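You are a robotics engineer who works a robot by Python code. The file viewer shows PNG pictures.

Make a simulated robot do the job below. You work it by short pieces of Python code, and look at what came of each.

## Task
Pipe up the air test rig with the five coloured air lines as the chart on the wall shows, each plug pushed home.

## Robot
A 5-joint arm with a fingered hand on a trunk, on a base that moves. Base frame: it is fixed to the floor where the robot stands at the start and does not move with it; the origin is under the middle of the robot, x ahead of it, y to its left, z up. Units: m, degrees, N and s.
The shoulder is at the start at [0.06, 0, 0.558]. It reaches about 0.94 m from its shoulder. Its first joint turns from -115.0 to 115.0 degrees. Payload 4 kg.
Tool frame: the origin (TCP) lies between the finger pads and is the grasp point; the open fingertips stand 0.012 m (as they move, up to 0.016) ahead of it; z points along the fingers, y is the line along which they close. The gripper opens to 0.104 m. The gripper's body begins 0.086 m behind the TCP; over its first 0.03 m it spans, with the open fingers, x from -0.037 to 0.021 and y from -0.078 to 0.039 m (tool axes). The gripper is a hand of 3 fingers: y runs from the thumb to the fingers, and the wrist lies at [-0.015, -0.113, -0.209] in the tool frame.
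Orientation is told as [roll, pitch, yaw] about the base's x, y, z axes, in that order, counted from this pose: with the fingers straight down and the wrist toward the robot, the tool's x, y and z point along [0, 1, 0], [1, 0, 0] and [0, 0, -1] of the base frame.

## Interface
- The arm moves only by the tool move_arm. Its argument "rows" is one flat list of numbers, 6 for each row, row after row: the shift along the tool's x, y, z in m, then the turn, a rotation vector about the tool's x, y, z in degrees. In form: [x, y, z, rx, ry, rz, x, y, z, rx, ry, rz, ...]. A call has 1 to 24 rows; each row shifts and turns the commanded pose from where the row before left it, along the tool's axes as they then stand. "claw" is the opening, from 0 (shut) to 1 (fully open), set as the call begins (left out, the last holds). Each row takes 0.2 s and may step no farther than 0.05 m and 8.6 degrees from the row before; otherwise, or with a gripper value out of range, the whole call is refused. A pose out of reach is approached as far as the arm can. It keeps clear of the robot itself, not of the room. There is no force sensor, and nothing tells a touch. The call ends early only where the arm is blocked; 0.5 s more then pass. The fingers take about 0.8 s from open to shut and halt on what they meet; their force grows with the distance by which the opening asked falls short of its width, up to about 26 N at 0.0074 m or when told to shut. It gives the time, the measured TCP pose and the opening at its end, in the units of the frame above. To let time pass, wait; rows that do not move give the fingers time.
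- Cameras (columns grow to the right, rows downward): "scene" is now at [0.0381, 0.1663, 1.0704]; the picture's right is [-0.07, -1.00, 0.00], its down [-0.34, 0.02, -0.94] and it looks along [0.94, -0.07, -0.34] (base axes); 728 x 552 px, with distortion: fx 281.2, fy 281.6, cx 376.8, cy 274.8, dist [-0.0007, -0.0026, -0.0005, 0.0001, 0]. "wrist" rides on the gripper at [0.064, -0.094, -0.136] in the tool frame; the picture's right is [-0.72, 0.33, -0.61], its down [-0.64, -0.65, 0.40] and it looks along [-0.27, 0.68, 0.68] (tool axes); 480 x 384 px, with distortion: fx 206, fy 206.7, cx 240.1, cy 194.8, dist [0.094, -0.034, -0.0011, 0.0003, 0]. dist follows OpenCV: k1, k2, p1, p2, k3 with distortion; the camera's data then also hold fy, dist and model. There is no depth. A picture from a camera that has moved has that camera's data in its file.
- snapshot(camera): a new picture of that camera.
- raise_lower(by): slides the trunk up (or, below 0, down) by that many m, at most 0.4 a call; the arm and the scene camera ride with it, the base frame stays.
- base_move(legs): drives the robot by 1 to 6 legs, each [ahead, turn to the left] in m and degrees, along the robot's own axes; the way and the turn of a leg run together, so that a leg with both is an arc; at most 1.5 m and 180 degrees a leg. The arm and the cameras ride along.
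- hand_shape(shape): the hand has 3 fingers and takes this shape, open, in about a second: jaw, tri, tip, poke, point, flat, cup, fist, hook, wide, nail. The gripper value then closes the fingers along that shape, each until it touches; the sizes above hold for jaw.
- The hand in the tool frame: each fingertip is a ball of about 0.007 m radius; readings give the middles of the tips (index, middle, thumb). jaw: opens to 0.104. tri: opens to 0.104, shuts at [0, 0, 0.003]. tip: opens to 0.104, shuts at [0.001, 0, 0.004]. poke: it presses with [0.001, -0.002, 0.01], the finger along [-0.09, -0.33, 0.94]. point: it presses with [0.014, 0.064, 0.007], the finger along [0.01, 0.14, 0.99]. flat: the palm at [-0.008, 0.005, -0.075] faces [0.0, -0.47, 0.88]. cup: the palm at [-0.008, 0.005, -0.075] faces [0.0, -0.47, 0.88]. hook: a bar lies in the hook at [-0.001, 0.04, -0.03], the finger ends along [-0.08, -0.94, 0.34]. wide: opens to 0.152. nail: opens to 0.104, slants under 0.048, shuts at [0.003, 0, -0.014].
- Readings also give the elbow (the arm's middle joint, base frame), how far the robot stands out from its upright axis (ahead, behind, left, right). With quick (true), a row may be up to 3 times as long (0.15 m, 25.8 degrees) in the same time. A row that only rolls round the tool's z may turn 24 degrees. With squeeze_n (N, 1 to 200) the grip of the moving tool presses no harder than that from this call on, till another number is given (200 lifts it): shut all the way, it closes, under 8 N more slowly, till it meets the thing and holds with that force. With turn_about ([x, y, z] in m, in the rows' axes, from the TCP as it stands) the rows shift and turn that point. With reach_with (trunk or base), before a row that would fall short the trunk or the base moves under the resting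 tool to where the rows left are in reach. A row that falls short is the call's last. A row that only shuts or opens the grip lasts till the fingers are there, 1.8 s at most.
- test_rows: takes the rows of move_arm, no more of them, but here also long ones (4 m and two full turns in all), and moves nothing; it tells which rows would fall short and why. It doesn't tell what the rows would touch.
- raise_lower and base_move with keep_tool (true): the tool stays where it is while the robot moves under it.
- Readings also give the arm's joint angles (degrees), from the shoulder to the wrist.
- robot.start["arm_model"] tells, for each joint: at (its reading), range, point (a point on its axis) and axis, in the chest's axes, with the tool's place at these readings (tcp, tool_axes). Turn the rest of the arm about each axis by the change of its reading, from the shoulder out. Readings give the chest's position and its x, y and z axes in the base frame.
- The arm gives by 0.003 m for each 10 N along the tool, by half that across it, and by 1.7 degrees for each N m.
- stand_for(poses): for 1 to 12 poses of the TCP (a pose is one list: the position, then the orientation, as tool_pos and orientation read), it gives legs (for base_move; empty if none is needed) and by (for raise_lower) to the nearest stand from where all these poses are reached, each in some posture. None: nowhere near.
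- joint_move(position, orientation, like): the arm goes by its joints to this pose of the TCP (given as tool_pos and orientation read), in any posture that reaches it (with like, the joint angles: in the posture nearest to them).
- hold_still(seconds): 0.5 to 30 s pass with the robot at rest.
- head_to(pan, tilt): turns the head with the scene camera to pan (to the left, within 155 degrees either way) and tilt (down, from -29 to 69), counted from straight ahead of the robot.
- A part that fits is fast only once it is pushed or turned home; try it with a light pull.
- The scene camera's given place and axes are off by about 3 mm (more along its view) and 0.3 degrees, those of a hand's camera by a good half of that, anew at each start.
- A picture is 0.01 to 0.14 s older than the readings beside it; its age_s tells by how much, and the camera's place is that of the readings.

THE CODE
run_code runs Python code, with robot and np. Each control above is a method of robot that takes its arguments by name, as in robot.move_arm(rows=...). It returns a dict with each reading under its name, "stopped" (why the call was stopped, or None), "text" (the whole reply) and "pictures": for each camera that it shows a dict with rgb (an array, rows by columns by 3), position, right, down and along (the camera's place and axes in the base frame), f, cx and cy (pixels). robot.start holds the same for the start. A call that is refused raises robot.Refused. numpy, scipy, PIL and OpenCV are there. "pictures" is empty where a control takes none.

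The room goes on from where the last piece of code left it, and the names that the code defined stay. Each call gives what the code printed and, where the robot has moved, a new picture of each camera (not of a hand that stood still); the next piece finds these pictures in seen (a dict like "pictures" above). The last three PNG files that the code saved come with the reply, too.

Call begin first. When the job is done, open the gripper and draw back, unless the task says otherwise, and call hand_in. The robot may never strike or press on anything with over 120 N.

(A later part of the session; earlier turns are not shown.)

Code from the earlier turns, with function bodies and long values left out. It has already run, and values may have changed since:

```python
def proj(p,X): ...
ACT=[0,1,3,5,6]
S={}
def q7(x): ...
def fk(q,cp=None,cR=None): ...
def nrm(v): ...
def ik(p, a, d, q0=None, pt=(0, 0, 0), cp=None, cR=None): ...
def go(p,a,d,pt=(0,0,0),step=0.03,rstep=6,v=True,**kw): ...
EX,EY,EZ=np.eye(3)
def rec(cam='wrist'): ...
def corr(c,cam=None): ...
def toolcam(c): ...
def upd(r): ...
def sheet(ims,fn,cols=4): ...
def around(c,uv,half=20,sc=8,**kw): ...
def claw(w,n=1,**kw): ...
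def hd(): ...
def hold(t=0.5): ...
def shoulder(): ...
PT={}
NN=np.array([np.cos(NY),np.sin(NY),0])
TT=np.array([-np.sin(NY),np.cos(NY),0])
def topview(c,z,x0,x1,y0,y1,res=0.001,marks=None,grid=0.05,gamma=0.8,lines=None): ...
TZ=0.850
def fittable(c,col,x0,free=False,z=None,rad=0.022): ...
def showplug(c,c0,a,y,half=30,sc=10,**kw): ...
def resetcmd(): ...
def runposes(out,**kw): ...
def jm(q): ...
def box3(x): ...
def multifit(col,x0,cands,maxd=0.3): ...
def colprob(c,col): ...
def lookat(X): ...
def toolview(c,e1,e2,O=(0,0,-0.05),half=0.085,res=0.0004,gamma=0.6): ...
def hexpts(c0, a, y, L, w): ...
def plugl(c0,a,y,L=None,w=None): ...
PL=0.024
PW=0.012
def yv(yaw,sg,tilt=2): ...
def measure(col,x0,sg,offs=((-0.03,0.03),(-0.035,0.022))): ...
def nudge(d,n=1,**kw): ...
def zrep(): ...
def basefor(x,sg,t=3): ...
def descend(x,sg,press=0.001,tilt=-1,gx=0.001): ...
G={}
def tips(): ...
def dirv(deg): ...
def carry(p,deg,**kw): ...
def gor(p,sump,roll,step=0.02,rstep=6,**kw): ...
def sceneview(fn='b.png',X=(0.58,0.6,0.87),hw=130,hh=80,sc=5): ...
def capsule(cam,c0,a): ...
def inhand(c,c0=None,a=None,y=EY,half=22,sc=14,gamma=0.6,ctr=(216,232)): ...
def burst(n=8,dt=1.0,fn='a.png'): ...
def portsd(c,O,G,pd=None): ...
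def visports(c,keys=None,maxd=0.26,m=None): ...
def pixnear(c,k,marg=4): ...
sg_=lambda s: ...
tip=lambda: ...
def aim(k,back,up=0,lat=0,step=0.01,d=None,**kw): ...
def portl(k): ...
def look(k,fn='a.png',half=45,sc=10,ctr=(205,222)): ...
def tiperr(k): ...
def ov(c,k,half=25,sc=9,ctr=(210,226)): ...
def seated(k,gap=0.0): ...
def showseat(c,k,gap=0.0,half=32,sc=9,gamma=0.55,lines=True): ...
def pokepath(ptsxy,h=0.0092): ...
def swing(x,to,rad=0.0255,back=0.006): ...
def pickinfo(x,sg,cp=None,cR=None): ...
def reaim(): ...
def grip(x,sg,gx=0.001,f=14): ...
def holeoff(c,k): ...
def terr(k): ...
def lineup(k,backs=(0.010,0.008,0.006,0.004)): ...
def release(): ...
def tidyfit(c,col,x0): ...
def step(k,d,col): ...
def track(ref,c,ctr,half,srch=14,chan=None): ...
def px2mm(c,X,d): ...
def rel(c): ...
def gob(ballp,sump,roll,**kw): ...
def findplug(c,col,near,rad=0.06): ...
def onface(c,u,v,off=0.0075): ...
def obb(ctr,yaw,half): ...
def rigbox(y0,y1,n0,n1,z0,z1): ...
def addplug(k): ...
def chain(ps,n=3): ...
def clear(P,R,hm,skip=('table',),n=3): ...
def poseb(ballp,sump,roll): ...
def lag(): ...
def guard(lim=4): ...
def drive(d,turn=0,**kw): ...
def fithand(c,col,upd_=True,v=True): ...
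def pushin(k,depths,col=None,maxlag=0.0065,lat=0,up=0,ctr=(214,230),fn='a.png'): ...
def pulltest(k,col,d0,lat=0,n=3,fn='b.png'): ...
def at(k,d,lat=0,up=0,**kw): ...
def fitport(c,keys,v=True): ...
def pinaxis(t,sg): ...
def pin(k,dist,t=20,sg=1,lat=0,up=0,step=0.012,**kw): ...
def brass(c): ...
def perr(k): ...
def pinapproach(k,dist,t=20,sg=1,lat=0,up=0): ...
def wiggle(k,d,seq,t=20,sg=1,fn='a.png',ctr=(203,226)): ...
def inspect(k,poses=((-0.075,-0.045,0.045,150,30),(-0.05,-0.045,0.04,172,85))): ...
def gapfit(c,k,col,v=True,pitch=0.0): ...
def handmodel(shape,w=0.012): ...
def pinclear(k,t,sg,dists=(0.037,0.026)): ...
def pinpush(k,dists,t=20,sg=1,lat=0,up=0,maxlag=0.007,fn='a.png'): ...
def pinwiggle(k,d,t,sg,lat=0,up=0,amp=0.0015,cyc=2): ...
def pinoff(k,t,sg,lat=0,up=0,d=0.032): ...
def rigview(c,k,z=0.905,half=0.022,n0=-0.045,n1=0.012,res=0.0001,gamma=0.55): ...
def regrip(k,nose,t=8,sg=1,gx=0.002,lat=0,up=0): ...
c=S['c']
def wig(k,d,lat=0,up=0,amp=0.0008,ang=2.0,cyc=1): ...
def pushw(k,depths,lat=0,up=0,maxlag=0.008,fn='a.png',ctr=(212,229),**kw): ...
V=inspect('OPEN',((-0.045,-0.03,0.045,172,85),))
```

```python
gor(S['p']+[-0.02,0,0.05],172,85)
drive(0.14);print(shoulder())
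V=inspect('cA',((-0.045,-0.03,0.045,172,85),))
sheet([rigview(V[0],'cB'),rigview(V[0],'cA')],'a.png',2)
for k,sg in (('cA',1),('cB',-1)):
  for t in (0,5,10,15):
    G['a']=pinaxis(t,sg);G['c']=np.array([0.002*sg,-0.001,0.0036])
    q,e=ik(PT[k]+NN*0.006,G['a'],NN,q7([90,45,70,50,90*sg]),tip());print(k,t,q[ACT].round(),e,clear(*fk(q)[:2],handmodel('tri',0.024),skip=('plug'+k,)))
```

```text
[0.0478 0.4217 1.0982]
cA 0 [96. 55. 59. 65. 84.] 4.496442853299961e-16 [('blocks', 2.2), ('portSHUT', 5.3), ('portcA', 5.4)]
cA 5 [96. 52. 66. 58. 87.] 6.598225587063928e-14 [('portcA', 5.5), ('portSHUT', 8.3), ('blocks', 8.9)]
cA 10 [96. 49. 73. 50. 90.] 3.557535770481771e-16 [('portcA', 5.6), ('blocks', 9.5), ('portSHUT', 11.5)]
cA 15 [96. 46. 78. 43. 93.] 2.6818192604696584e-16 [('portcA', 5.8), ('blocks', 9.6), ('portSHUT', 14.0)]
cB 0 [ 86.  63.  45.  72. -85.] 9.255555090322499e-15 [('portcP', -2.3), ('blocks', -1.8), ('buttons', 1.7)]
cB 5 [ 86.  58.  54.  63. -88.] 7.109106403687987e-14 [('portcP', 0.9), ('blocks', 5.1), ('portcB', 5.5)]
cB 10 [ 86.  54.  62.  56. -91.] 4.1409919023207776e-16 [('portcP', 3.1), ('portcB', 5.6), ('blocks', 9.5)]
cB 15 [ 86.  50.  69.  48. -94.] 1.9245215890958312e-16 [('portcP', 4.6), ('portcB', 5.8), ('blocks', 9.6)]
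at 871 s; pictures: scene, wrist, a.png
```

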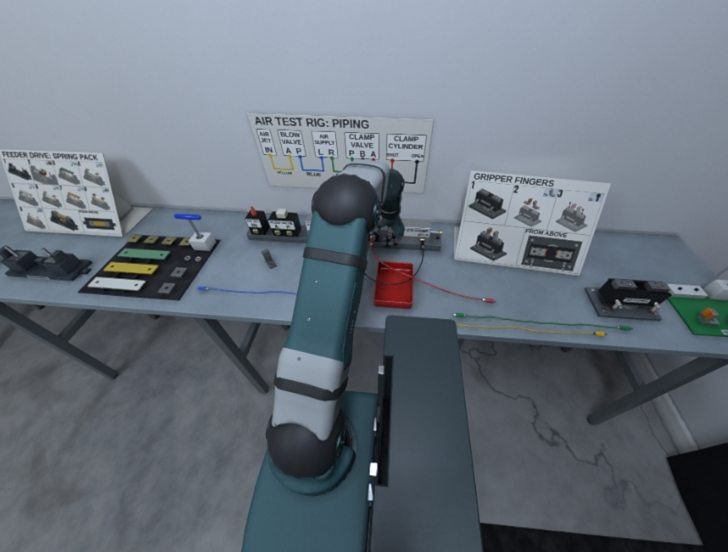

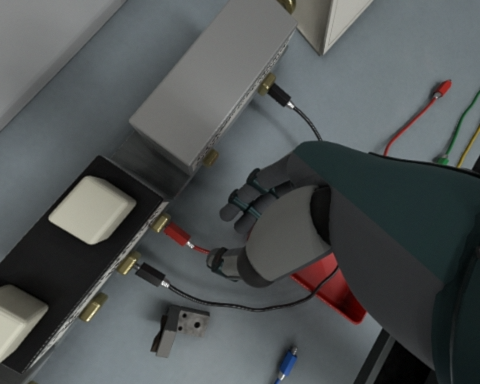

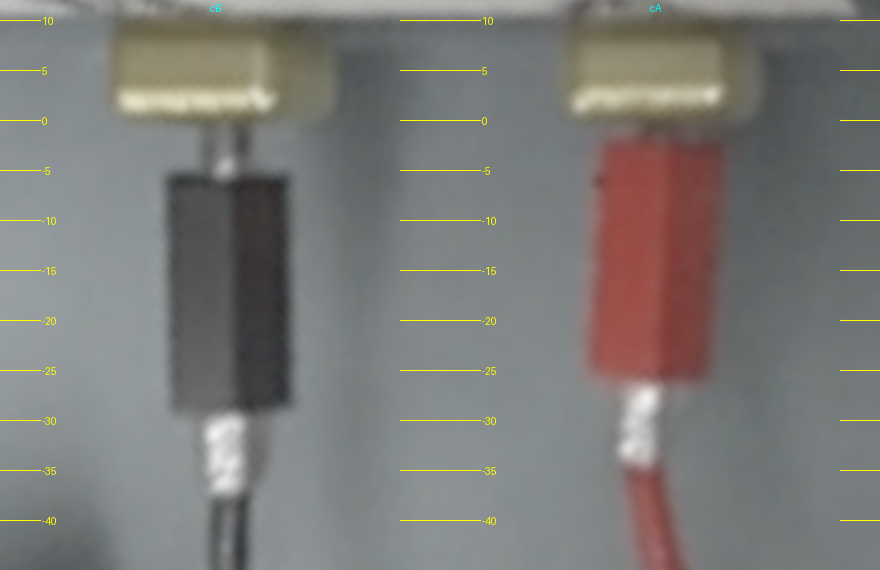

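```python
claw(0.024);regrip('cA',0.008,t=10,sg=1,lat=-0.0003);cs=[S['c']]
claw(0,squeeze_n=6);hold();tips();cs.append(corr(rec()))
claw(0,squeeze_n=24);hold();tips();cs.append(corr(rec()))
print(fithand(cs[-1],'red',False))
sheet([ov(c,'cA') for c in cs],'a.png',3)
```

```text
[('portcA', 4.2), ('blocks', 7.5), ('portSHUT', 10.1)]
bias [[0.7, 0.5, -0.7], [0.6, -0.4, 1.0], [1.2, 0.0, -0.1], [-0.5, -0.7, -0.8]]
open 0.0101 [[8.6, 9.1, 4.8], [-8.8, 9.8, 2.6], [0.2, -15.1, 3.1]]
open 0.0079 [[9.0, 8.2, 3.8], [-8.0, 9.4, 3.1], [0.3, -14.7, 2.6]]
in hand: along 0.2 lat -1.3 turn 0.9 [ 0.0021 -0.0021  0.0043] [0.9861 0.0128 0.1659]
[ 0.0002 -0.0013  0.015 ]
at 880 s; pictures: scene, wrist, a.png
```

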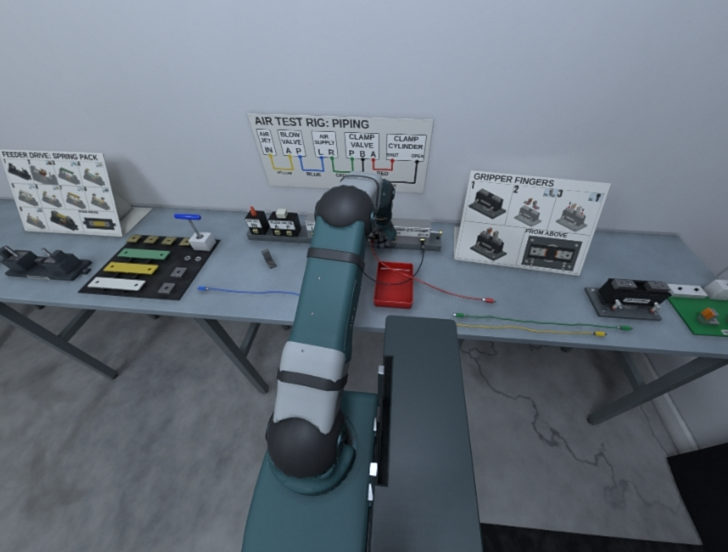

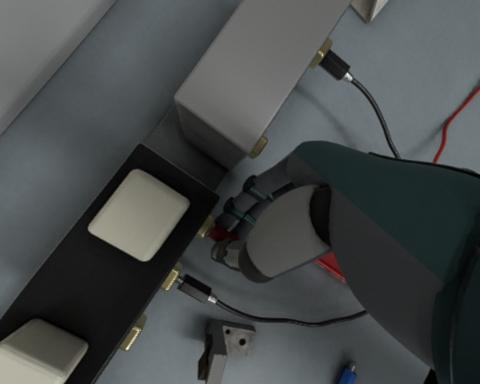

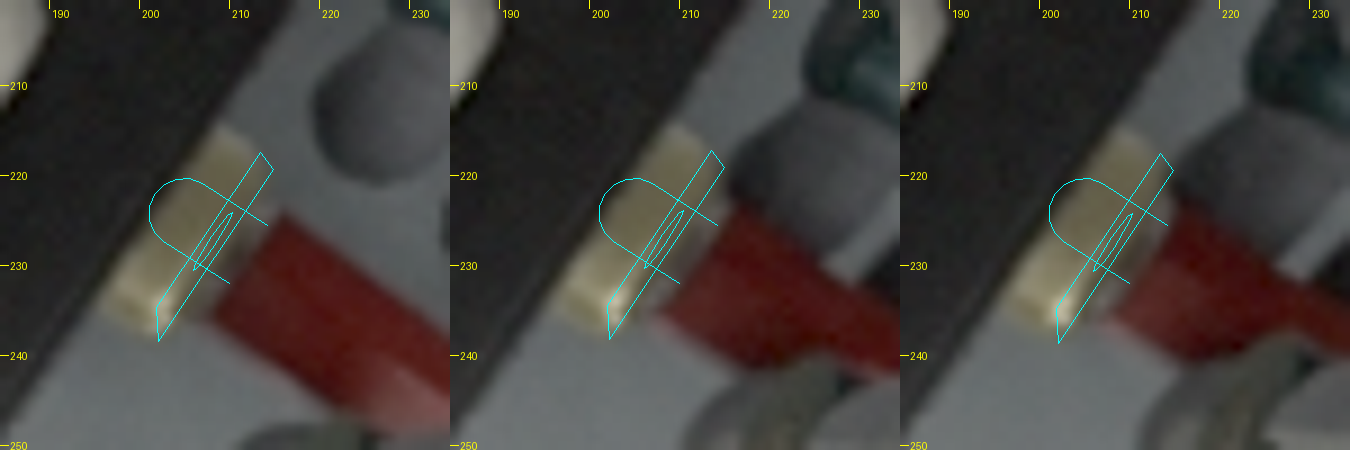

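```python
pushw('cA',[0.010,0.012,0.014,0.0155],lat=0.0002,fn='b.png')
```

```text
want 10.0 got [ 7.6 -1.  -0.6] lag 2.4 open 0.0076 [[9.4, 8.9, 3.9], [-8.0, 9.4, 3.1], [-0.1, -13.4, 2.0]]
want 12.0 got [ 8.5 -0.9 -0.7] lag 3.5 open 0.0073 [[9.1, 7.7, 4.4], [-8.0, 9.4, 3.1], [0.1, -14.7, 1.9]]
want 14.0 got [10.3 -0.6 -0.5] lag 3.7 open 0.0073 [[9.0, 8.0, 3.8], [-8.0, 9.4, 3.1], [-0.2, -14.9, 2.0]]
want 15.5 got [ 9.8 -1.1  0.1] lag 5.7 open 0.0071 [[9.0, 8.0, 3.8], [-10.1, 8.9, 4.1], [-0.9, -13.9, 1.6]]
at 894 s; pictures: scene, wrist, b.png
```

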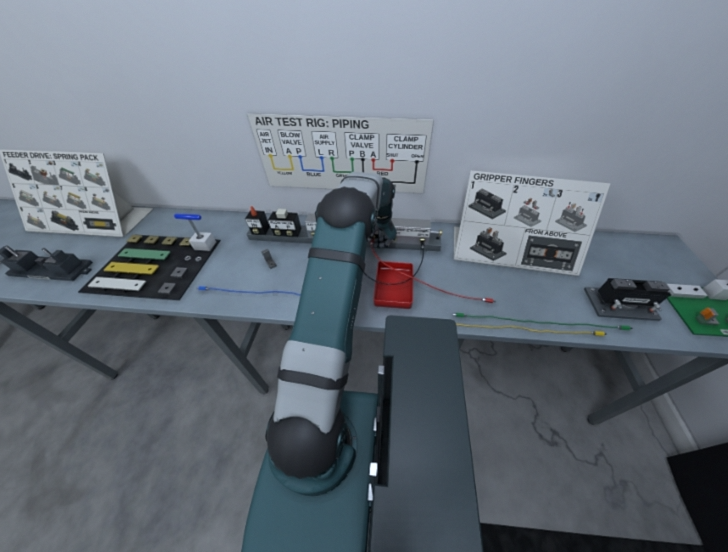

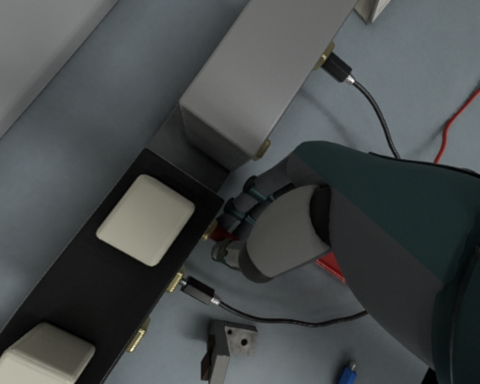

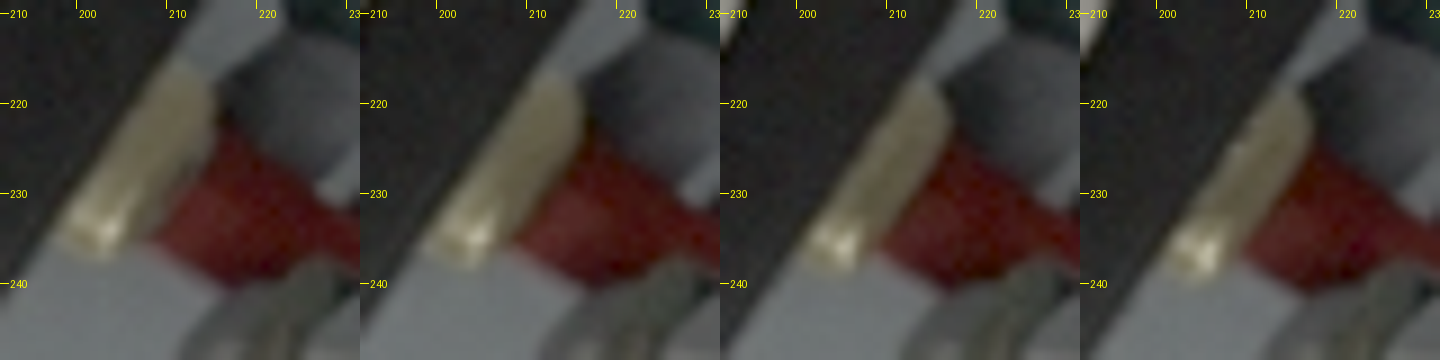

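```python
at('cA',0.0115,0.0002,0);hold();print(terr('cA'))
release()
V=inspect('cA',((-0.045,-0.03,0.045,172,85),))
sheet([rigview(V[0],'cB'),rigview(V[0],'cA')],'a.png',2)
```

```text
(array([ 0.0089, -0.0008, -0.0004]), array([0.011 , 0.0003, 0.0002]))
at 900 s; pictures: scene, wrist, a.png
```

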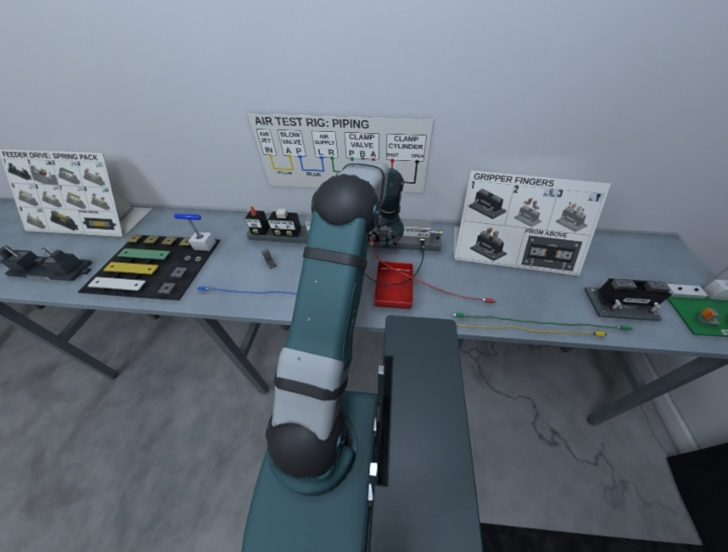

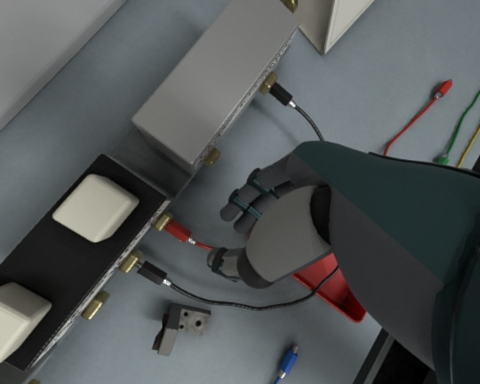

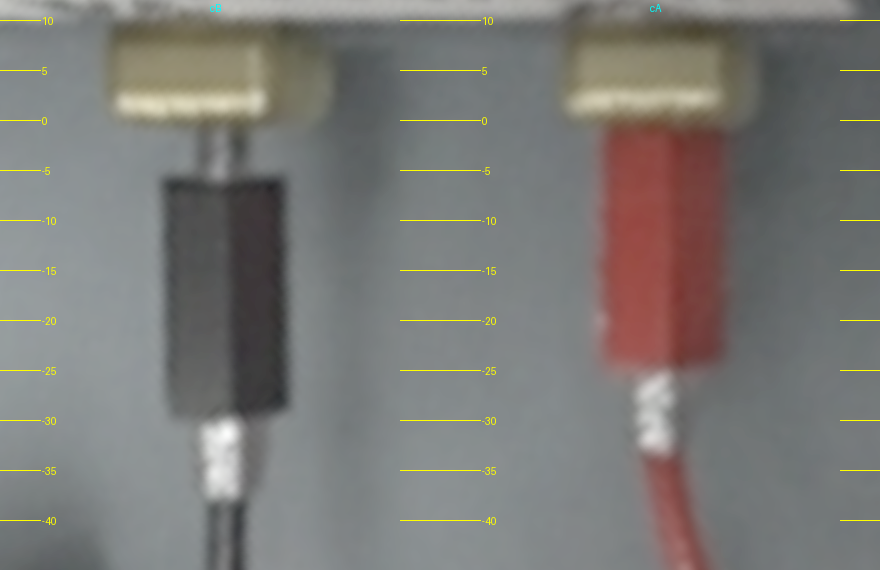

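```python
gor([0.60,0.43,1.02],172,85);gor([0.60,0.44,1.02],172,-90,rstep=8);drive(0.03)
print(shoulder())
gor(PT['cB']+[-0.04,0.025,0.06],172,-90);hold()
for t in (8,10,12,15):
    G['a']=pinaxis(t,-1);G['c']=np.array([-0.002,-0.001,0.0036])
    for ns in (0.0045,0.0105):
        q,e=ik(PT['cB']+NN*ns,G['a'],NN,q7([90,45,70,50,-90]),tip());print(t,ns,q[ACT].round(),clear(*fk(q)[:2],handmodel('tri',0.024 if ns<0.01 else 0.01),skip=('plugcB',),n=5))
c=corr(rec());sheet([rigview(c,'cB')],'a.png',1)
```

```text
[0.0447 0.4521 1.0976]
8 0.0045 [ 88.  55.  60.  58. -93.] [('portcP', 4.1), ('portcB', 6.7), ('blocks', 10.8), ('clip2', 11.7), ('plugcA', 15.4)]
8 0.0105 [ 88.  56.  57.  60. -93.] [('portcP', -1.9), ('portcB', -1.7), ('blocks', 4.8), ('buttons', 11.2), ('rail', 16.7)]
10 0.0045 [ 88.  53.  63.  55. -94.] [('portcP', 4.6), ('portcB', 6.7), ('clip2', 10.9), ('blocks', 11.0), ('plugcA', 15.4)]
10 0.0105 [ 88.  55.  61.  56. -94.] [('portcB', -1.6), ('portcP', -1.1), ('blocks', 5.0), ('buttons', 14.7), ('rail', 16.8)]
12 0.0045 [ 88.  52.  66.  52. -95.] [('portcP', 5.2), ('portcB', 6.8), ('clip2', 10.1), ('blocks', 11.1), ('plugcA', 15.4)]
12 0.0105 [ 88.  53.  63.  53. -95.] [('portcB', -1.5), ('portcP', -0.3), ('blocks', 5.1), ('clip2', 15.8), ('rail', 17.0)]
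15 0.0045 [ 88.  50.  70.  48. -97.] [('portcP', 6.1), ('portcB', 6.9), ('clip2', 9.0), ('blocks', 11.1), ('plugcA', 15.4)]
15 0.0105 [ 88.  51.  68.  49. -97.] [('portcB', -1.4), ('portcP', 1.0), ('blocks', 5.1), ('clip2', 14.1), ('rail', 17.2)]
at 913 s; pictures: scene, wrist, a.png
```

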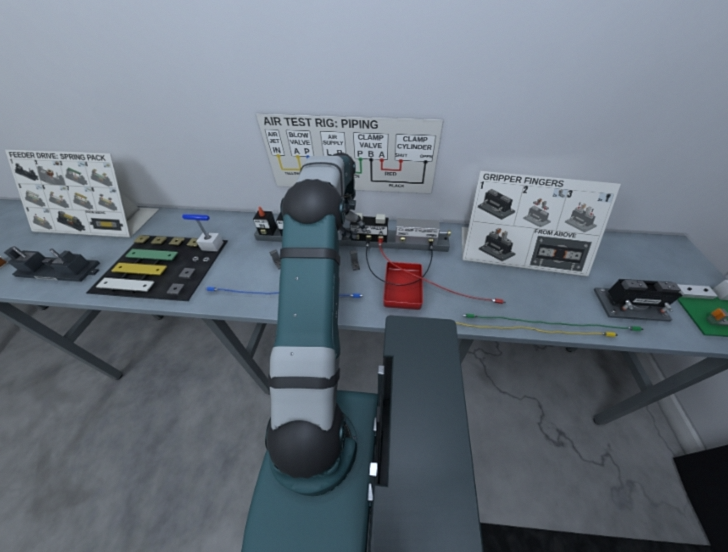

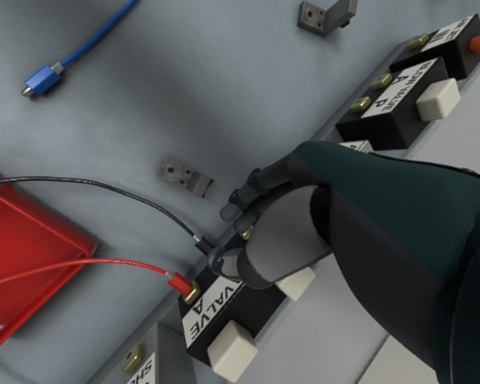

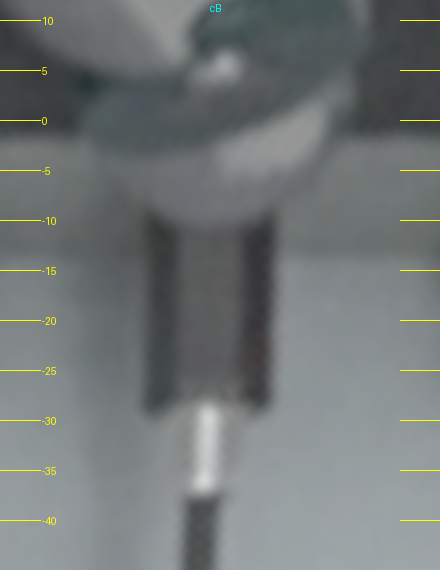

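```python
claw(0.024);regrip('cB',0.0045,t=14,sg=-1,gx=0.003,lat=0.0);cs=[S['c']]
print(lag())
sheet([ov(c,'cB',ctr=(222,232)) for c in cs],'a.png',3)
```

```text
[('portcP', 6.8), ('portcB', 7.6), ('clip2', 8.4)]
bias [[-0.1, 0.3, 1.2], [1.6, 0.2, 0.8], [-0.5, -0.4, 1.1], [1.1, -0.8, 1.9]]
[-0.6816 -0.2797  1.0409]
at 919 s; pictures: scene, wrist, a.png
```

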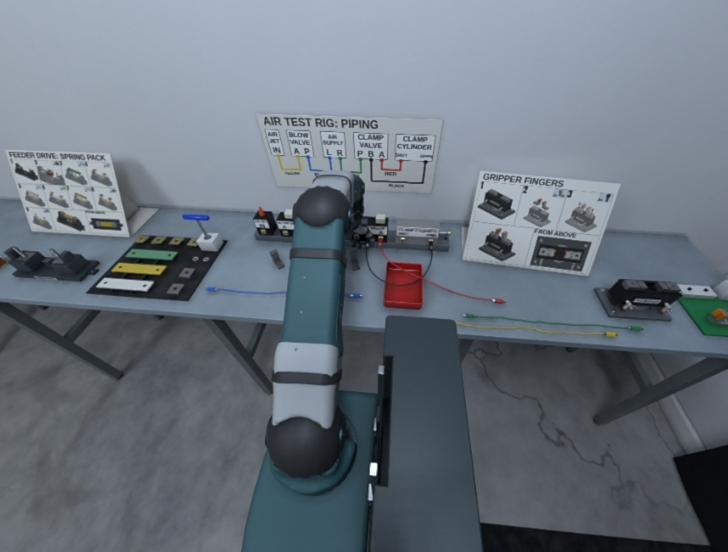

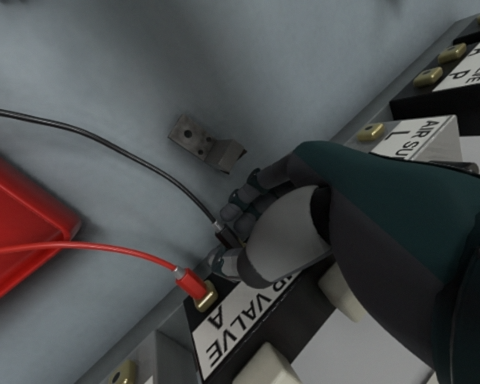

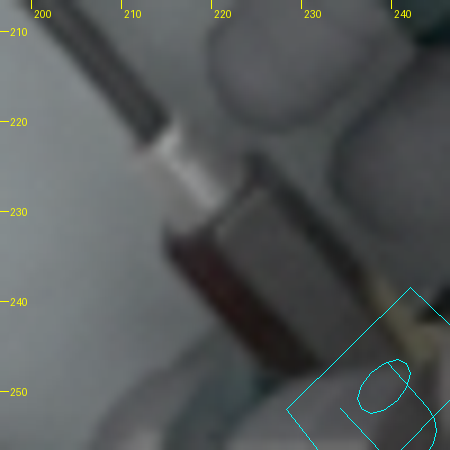

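```python
def hexov(c,ctr=(222,232),half=25,sc=9):
    H=hexpts(G['c'],G['a'],EY,PL,PW);t=toolcam(c)
    return around(c,ctr,half,sc,gamma=0.55,lines=[proj(t,H[[0,1,2,3,4,5,0]] if G['a'][0]>0 else H[[6,7,8,9,10,11,6]])])
claw(0,squeeze_n=6);hold();tips();cs.append(corr(rec()))
claw(0,squeeze_n=24);hold();tips();cs.append(corr(rec()));print(terr('cB'))
sheet([hexov(c) for c in cs],'a.png',3)
```

```text
open 0.0081 [[7.4, 10.3, 3.3], [-8.8, 11.3, 3.8], [-0.2, -14.5, 2.7]]
open 0.0067 [[8.4, 9.7, 4.7], [-9.9, 9.4, 4.3], [-1.4, -11.3, 2.8]]
(array([ 0.0047, -0.0004,  0.0002]), array([ 0.0041, -0.    , -0.001 ]))
at 923 s; pictures: scene, wrist, a.png
```

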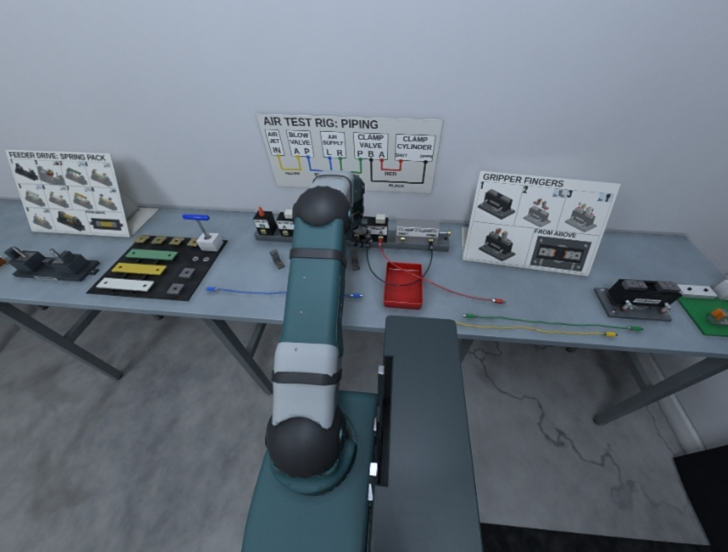

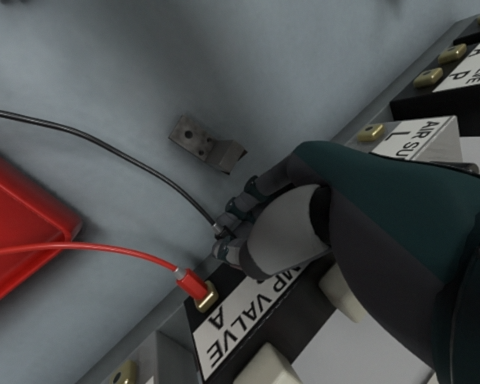

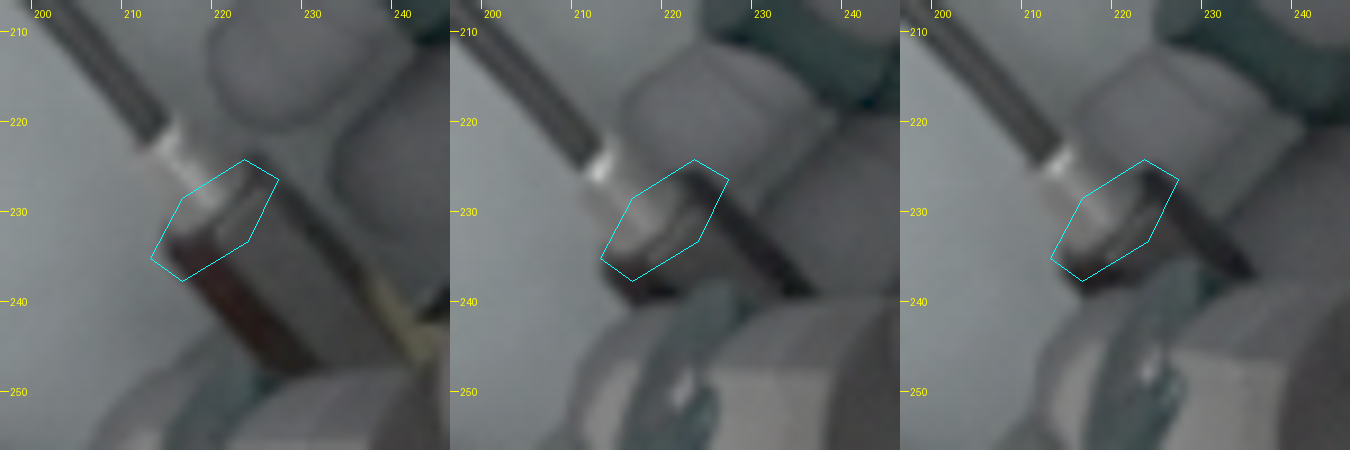

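```python
pushw('cB',[0.007,0.009,0.011,0.013,0.0145],lat=0.0004,fn='b.png',ctr=(222,232))
```

```text
want 7.0 got [ 5.6 -0.1 -0.4] lag 1.4 open 0.0062 [[6.9, 9.9, 4.2], [-8.1, 9.3, 3.5], [-0.7, -11.7, 2.7]]
want 9.0 got [ 7.3 -0.1 -0.1] lag 1.7 open 0.0056 [[10.5, 9.9, 4.2], [-8.4, 10.5, 4.4], [0.2, -12.1, 3.2]]
want 11.0 got [8.2 0.6 1. ] lag 2.8 open 0.0056 [[10.5, 9.9, 4.2], [-8.4, 10.5, 4.4], [0.2, -12.1, 3.2]]
want 13.0 got [10.8  0.2  0.6] lag 2.2 open 0.0047 [[11.0, 9.1, 4.5], [-6.6, 10.4, 4.4], [0.5, -13.1, 2.9]]
want 14.5 got [12.3  0.4  0.2] lag 2.2 open 0.0047 [[11.0, 9.1, 4.5], [-8.1, 9.1, 4.3], [0.5, -13.1, 2.9]]
at 940 s; pictures: scene, wrist, b.png
```

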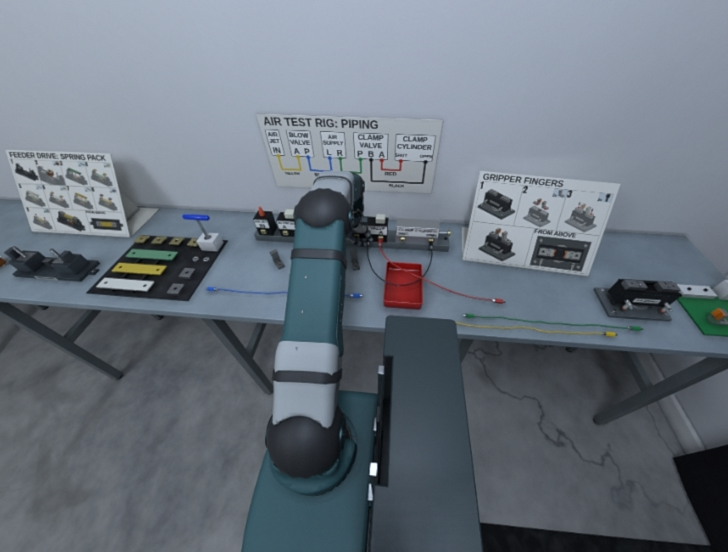

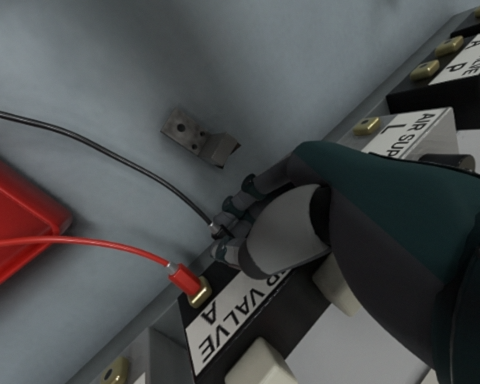

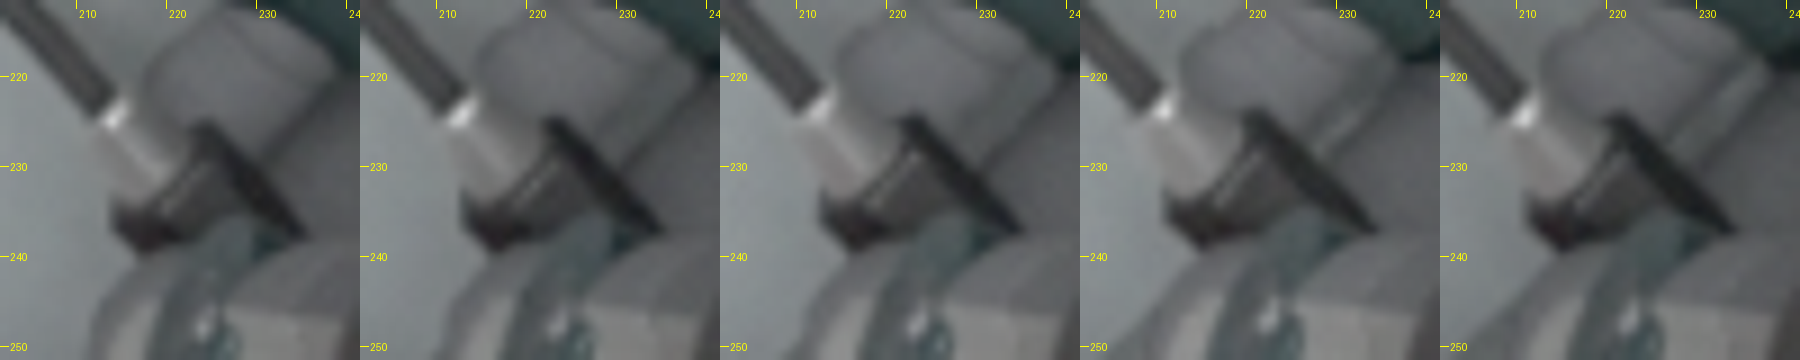

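```python
pushw('cB',[0.016,0.0175,0.019],lat=0.0004,fn='b.png',ctr=(222,232),maxlag=0.005)
```

```text
want 16.0 got [12.   0.4  0.4] lag 4.0 open 0.0058 [[6.9, 9.9, 3.8], [-8.1, 9.1, 4.3], [0.7, -11.6, 2.9]]
want 17.5 got [13.   0.5  0.8] lag 4.5 open 0.0054 [[6.9, 9.9, 3.8], [-6.9, 8.5, 3.2], [0.7, -11.6, 2.9]]
want 19.0 got [14.   0.7  0.5] lag 5.0 open 0.0053 [[10.0, 9.9, 3.8], [-5.9, 9.9, 4.1], [1.1, -11.5, 2.5]]
at 952 s; pictures: scene, wrist, b.png
```

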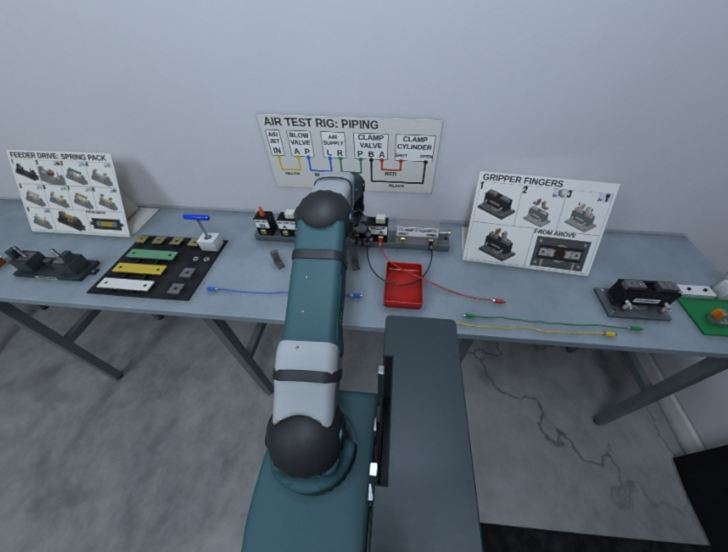

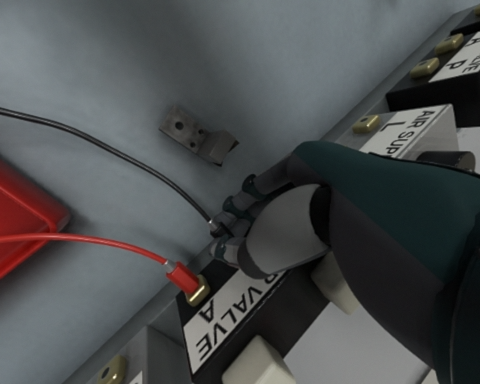

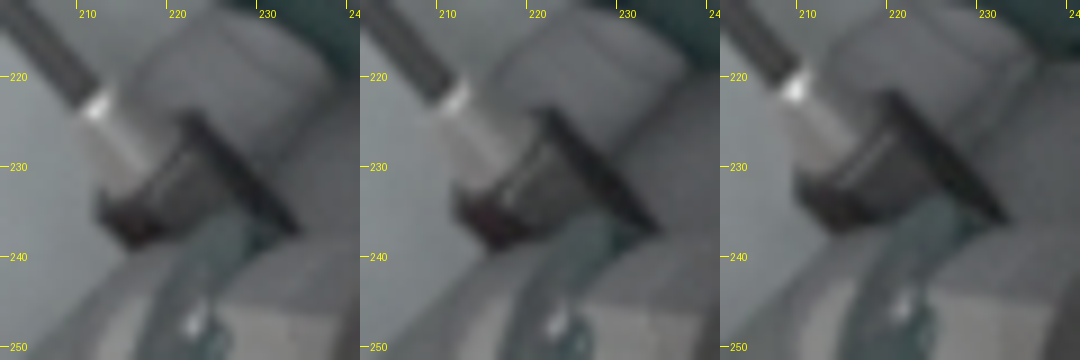

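```python
at('cB',0.015,0.0004,0);hold();print(terr('cB'))
release()
gor(PT['cB']+[-0.05,0.02,0.06],172,-90)
gor([0.62,0.45,1.01],172,-90);gor([0.62,0.43,1.01],172,85,rstep=8)
V=inspect('cB',((-0.045,-0.035,0.045,172,85),))
sheet([rigview(V[0],'cB'),rigview(V[0],'cA')],'a.png',2)
```

```text
(array([0.0124, 0.0001, 0.0009]), array([ 0.0145,  0.0006, -0.0013]))
at 967 s; pictures: scene, wrist, a.png
```

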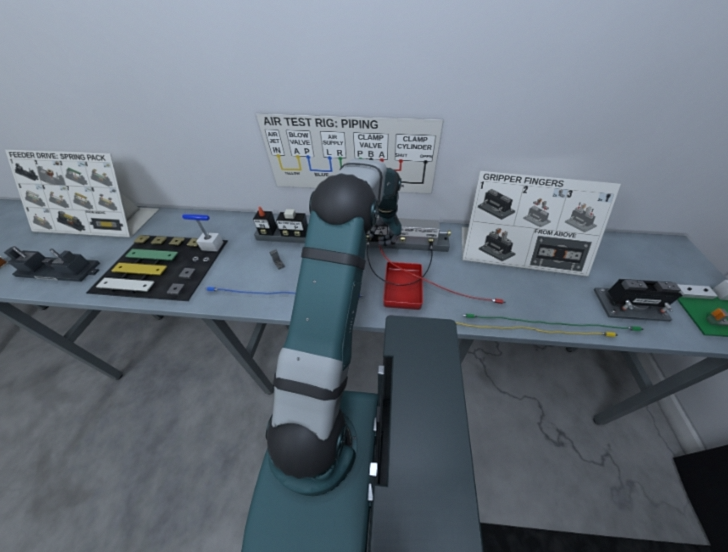

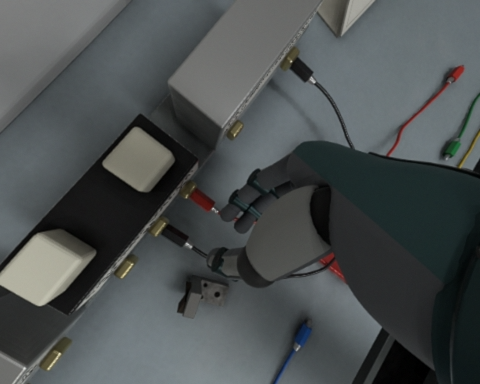

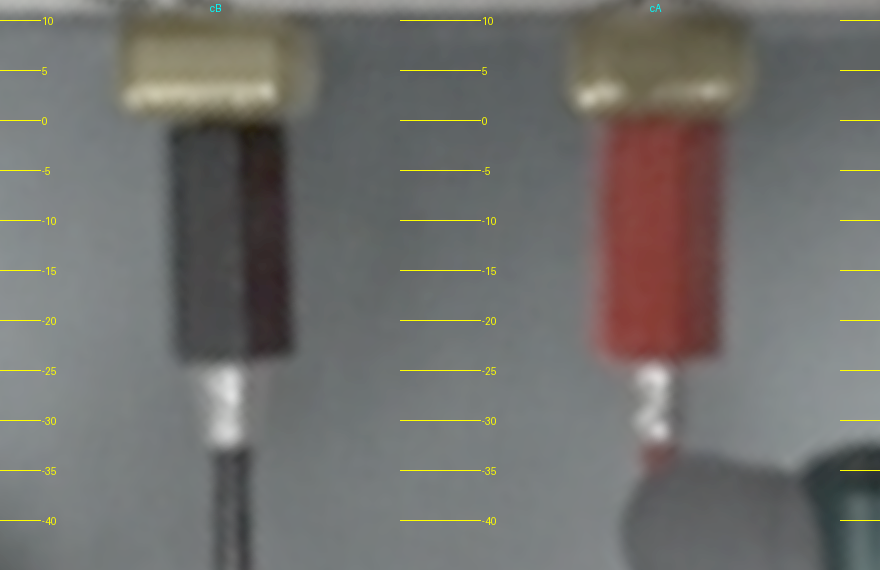

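```python
c=V[0]
im=topview(c,TZ+0.006,0.40,0.72,-0.06,0.30,0.0005);im.save('a.png') if hasattr(im,'save') else print(type(im))
```

```text
at 967 s; pictures: a.png
```

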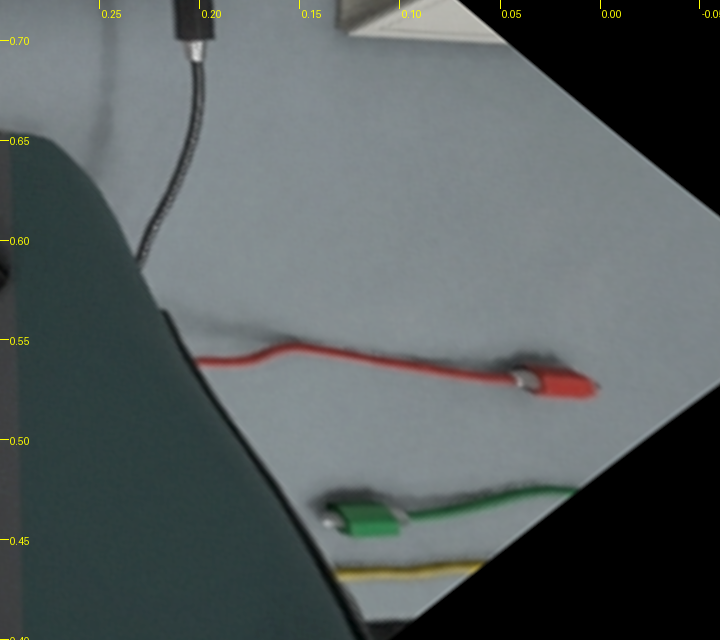

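```python
x=np.array([0.528,0.019,np.radians(-97)])
print(basefor(x,-1,t=5),shoulder())
```

```text
(np.float64(-0.32684725406509885), (array([106.8491,  26.9134,   0.    , 128.5448,   0.    , -12.1604,  -8.6433]), 7.129219642770536e-16, np.float64(4.999999872318046))) [0.0455 0.4517 1.0966]
at 967 s; pictures: none, as the robot has not moved
```

```python
gor([0.58,0.42,1.02],165,60);gor([0.54,0.40,1.0],146,-5)
drive(-0.327);print(shoulder());claw(0.028)
go([x[0]+0.03,x[1],TZ+0.07],EY,yv(x[2],-1,-1)[1],(0,0,0.005))
x=measure('red',x,-1,offs=((-0.03,0.03),(-0.035,0.022)));print(x,pickinfo(x,-1))
```

```text
[0.0631 0.1241 1.0973]
go err mm [-1.0352  1.1126 -1.3831] deg 0.00 q [106.   21.  122.7  -0.3  -7.8] open 0.0275
fit [0.5307 0.0251] -95.1 read err [ 0.2 -0.   0.5]
fit [0.5312 0.0255] -94.7 read err [-0.7 -1.4  0.8]
[ 0.531   0.0253 -1.6562] (array([105.5398,  27.0722,   0.    , 128.4854,   0.    , -12.3503,  -9.968 ]), 5.698319210489048e-16, np.float64(5.781661288025117))
at 981 s; pictures: scene, wrist, a.png
```

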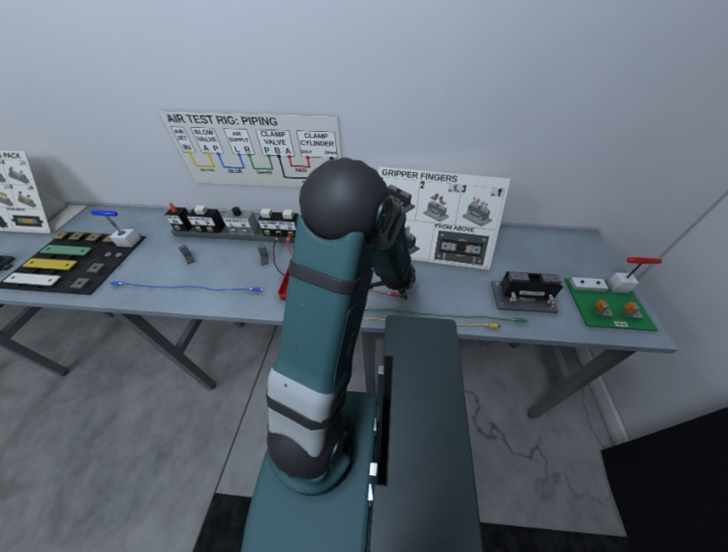

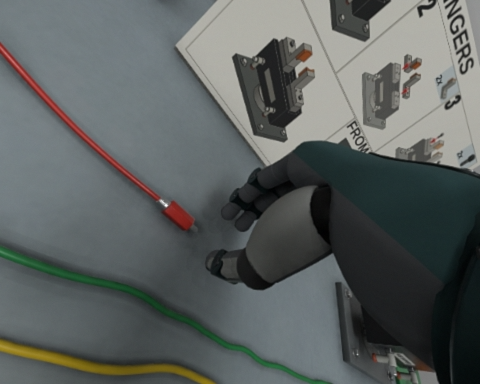

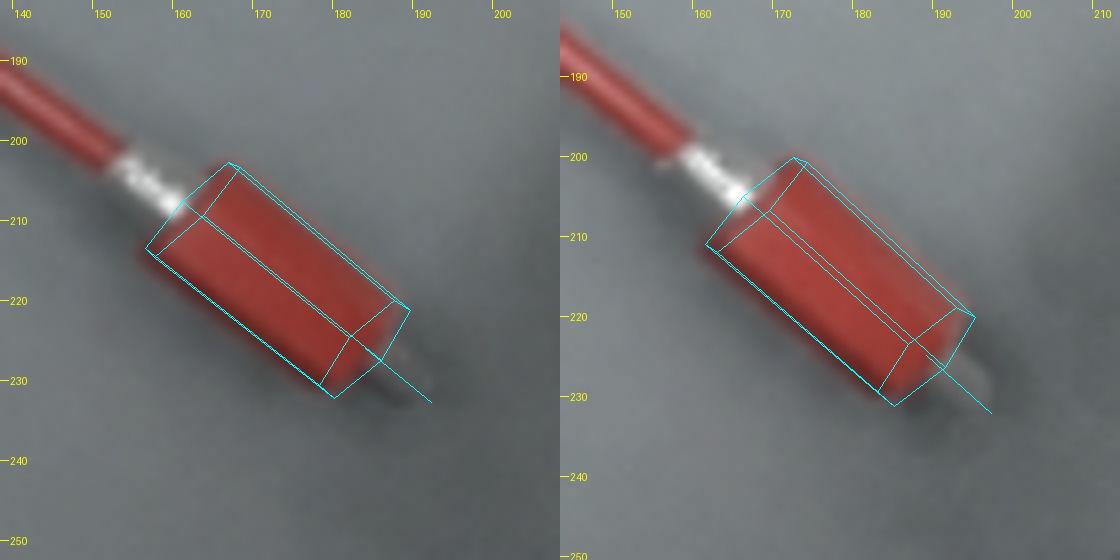

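```python
grip(x,-1,gx=0.0015);c=corr(rec());print(G);print(fithand(c,'red',False))
```

```text
err [0.6 0.6 0.9]
at [ 2.2 -0.1  1.8] tips z [9.0, 8.8, 9.9]
plug in tool [-0.0014 -0.0022  0.0068] [-0.9945  0.0053  0.1045]
open 0.0082 [[7.2, 11.1, 4.2], [-9.7, 11.8, 4.2], [0.3, -11.2, 3.2]]
{'a': array([-0.9945,  0.0053,  0.1045]), 'c': array([-0.0014, -0.0022,  0.0068]), 'b': array([ 0.0005, -0.0002,  0.0013]), 'x0': np.float64(-0.0006059348510478258), 'pb': array([-0.0001, -0.0009, -0.0005])}
in hand: along -2.5 lat -1.9 turn -0.2 [ 0.001  -0.0006  0.0055] [-0.9947  0.0077  0.1029]
[-0.0025 -0.0019 -0.0028]
at 990 s; pictures: scene, wrist, b.png
```

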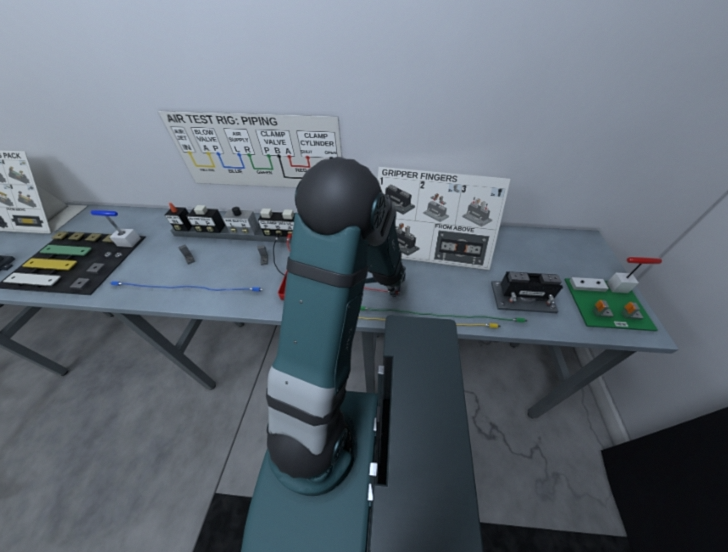

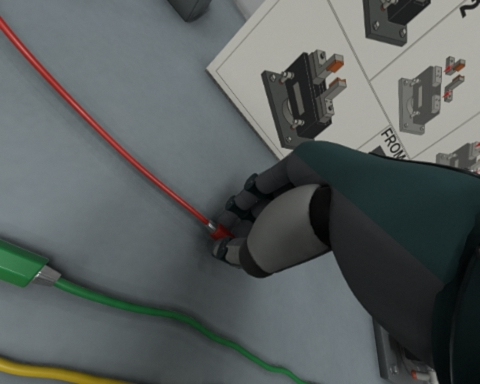

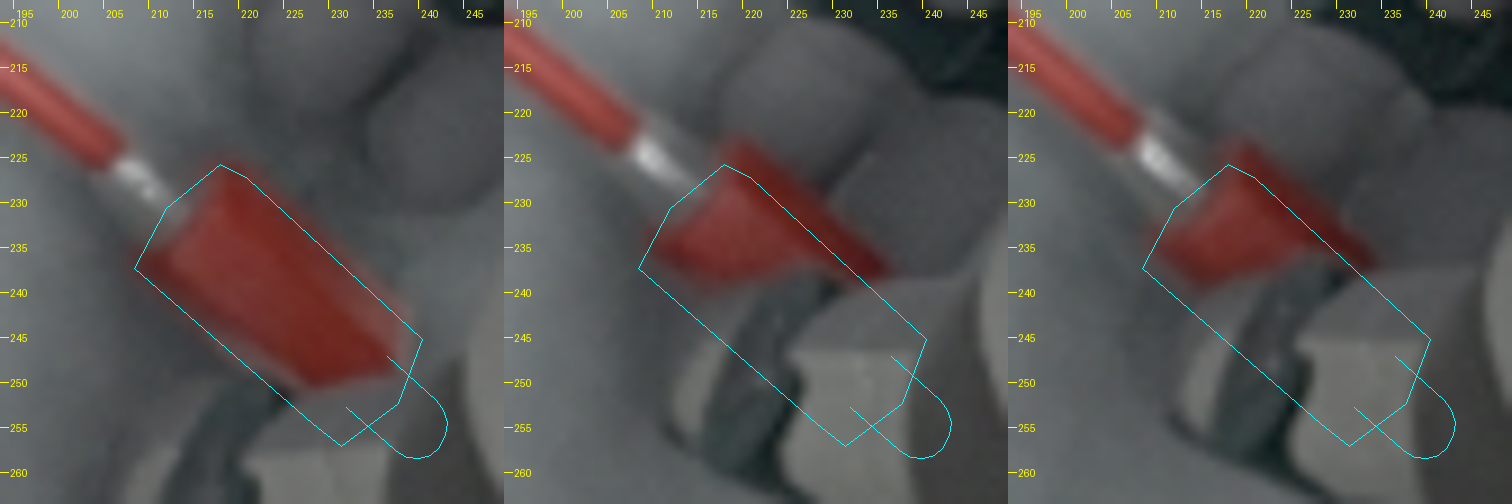

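```python
gor([0.55,0.05,0.93],146,-12);gor([0.60,0.13,0.97],160,-45);gor([0.62,0.15,0.975],172,-80);hold();tips()
c=corr(rec());fithand(c,'red',False)
drive(0.205);print(shoulder());c=corr(rec());fithand(c,'red',False);tips()
inhand(c,G['c'],G['a'],half=28,sc=9,ctr=(222,236)).save('a.png')
```

```text
open 0.0081 [[7.2, 11.1, 4.2], [-9.7, 11.8, 4.2], [0.3, -11.2, 3.2]]
in hand: along -2.5 lat -2.1 turn -1.7 [ 0.001  -0.0004  0.0054] [-0.9956  0.03    0.0882]
[0.0538 0.3277 1.0979]
in hand: along -3.2 lat -1.3 turn 0.6 [ 0.0017 -0.0011  0.0058] [-0.9939 -0.0033  0.1101]
open 0.0081 [[7.2, 11.1, 4.2], [-9.7, 11.8, 4.2], [0.3, -11.2, 3.2]]
at 999 s; pictures: scene, wrist, a.png
```

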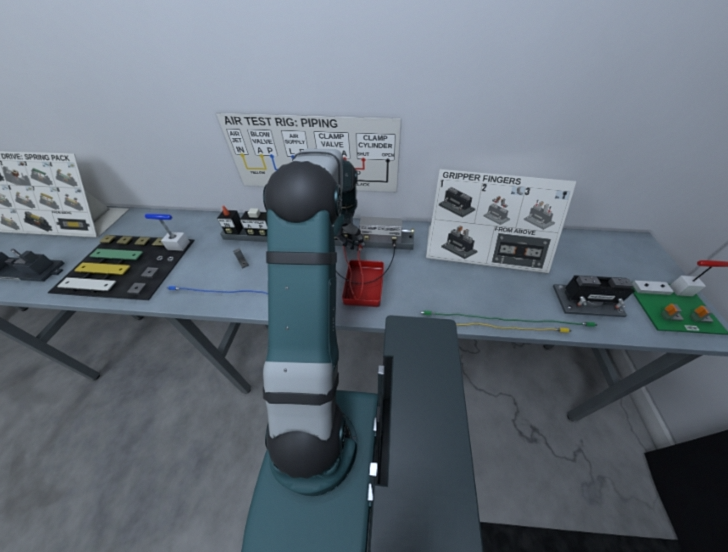

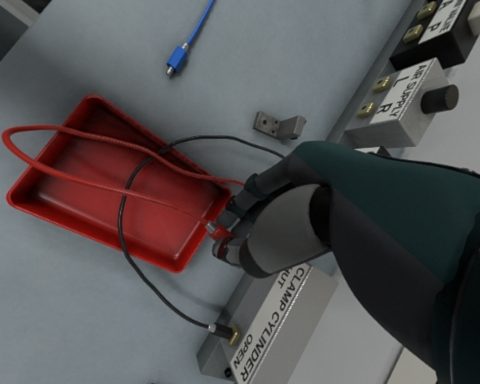

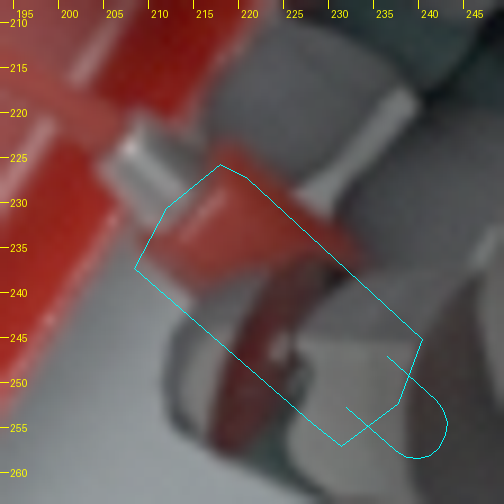

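```python
G['c']=np.array([0.0003,-0.0003,0.0056]);G['a']=nrm(np.array([-0.9947,0.008,0.103]))
k='SHUT'
q,e=ik(PT[k]+NN*0.011,G['a'],NN,q7([90,45,70,50,-90]),tip());print(q[ACT],clear(*fk(q)[:2],handmodel('tri',0.01),skip=(),n=5))
aim(k,0.03,0.05);aim(k,0.014,0.012);lineup(k);c=S['c']
sheet([inhand(c,G['c'],G['a'],half=28,sc=9,ctr=(222,236)),ov(c,k,half=28,ctr=(232,246))],'a.png',2)
```

```text
[ 87.4374  57.5462  54.654   62.4454 -90.8192] [('portSHUT', -3.5), ('blocks', -1.0), ('buttons', 5.0), ('portcA', 7.9), ('plugcA', 8.9)]
go err mm [-0.7799  1.222   0.4161] deg 0.16 q [ 87.3  45.6  68.3  60.7 -90.5] open 0.0081
go err mm [-0.0714  0.7564 -0.815 ] deg 0.22 q [ 87.5  51.4  64.4  58.9 -90.7] open 0.0081
bias [[0.5, -0.6, 1.3], [-0.3, -0.1, 0.6], [0.3, -1.2, 1.5], [0.5, -0.1, 0.2]] [ 0.3 -0.5  0.9]
at 1007 s; pictures: scene, wrist, a.png
```

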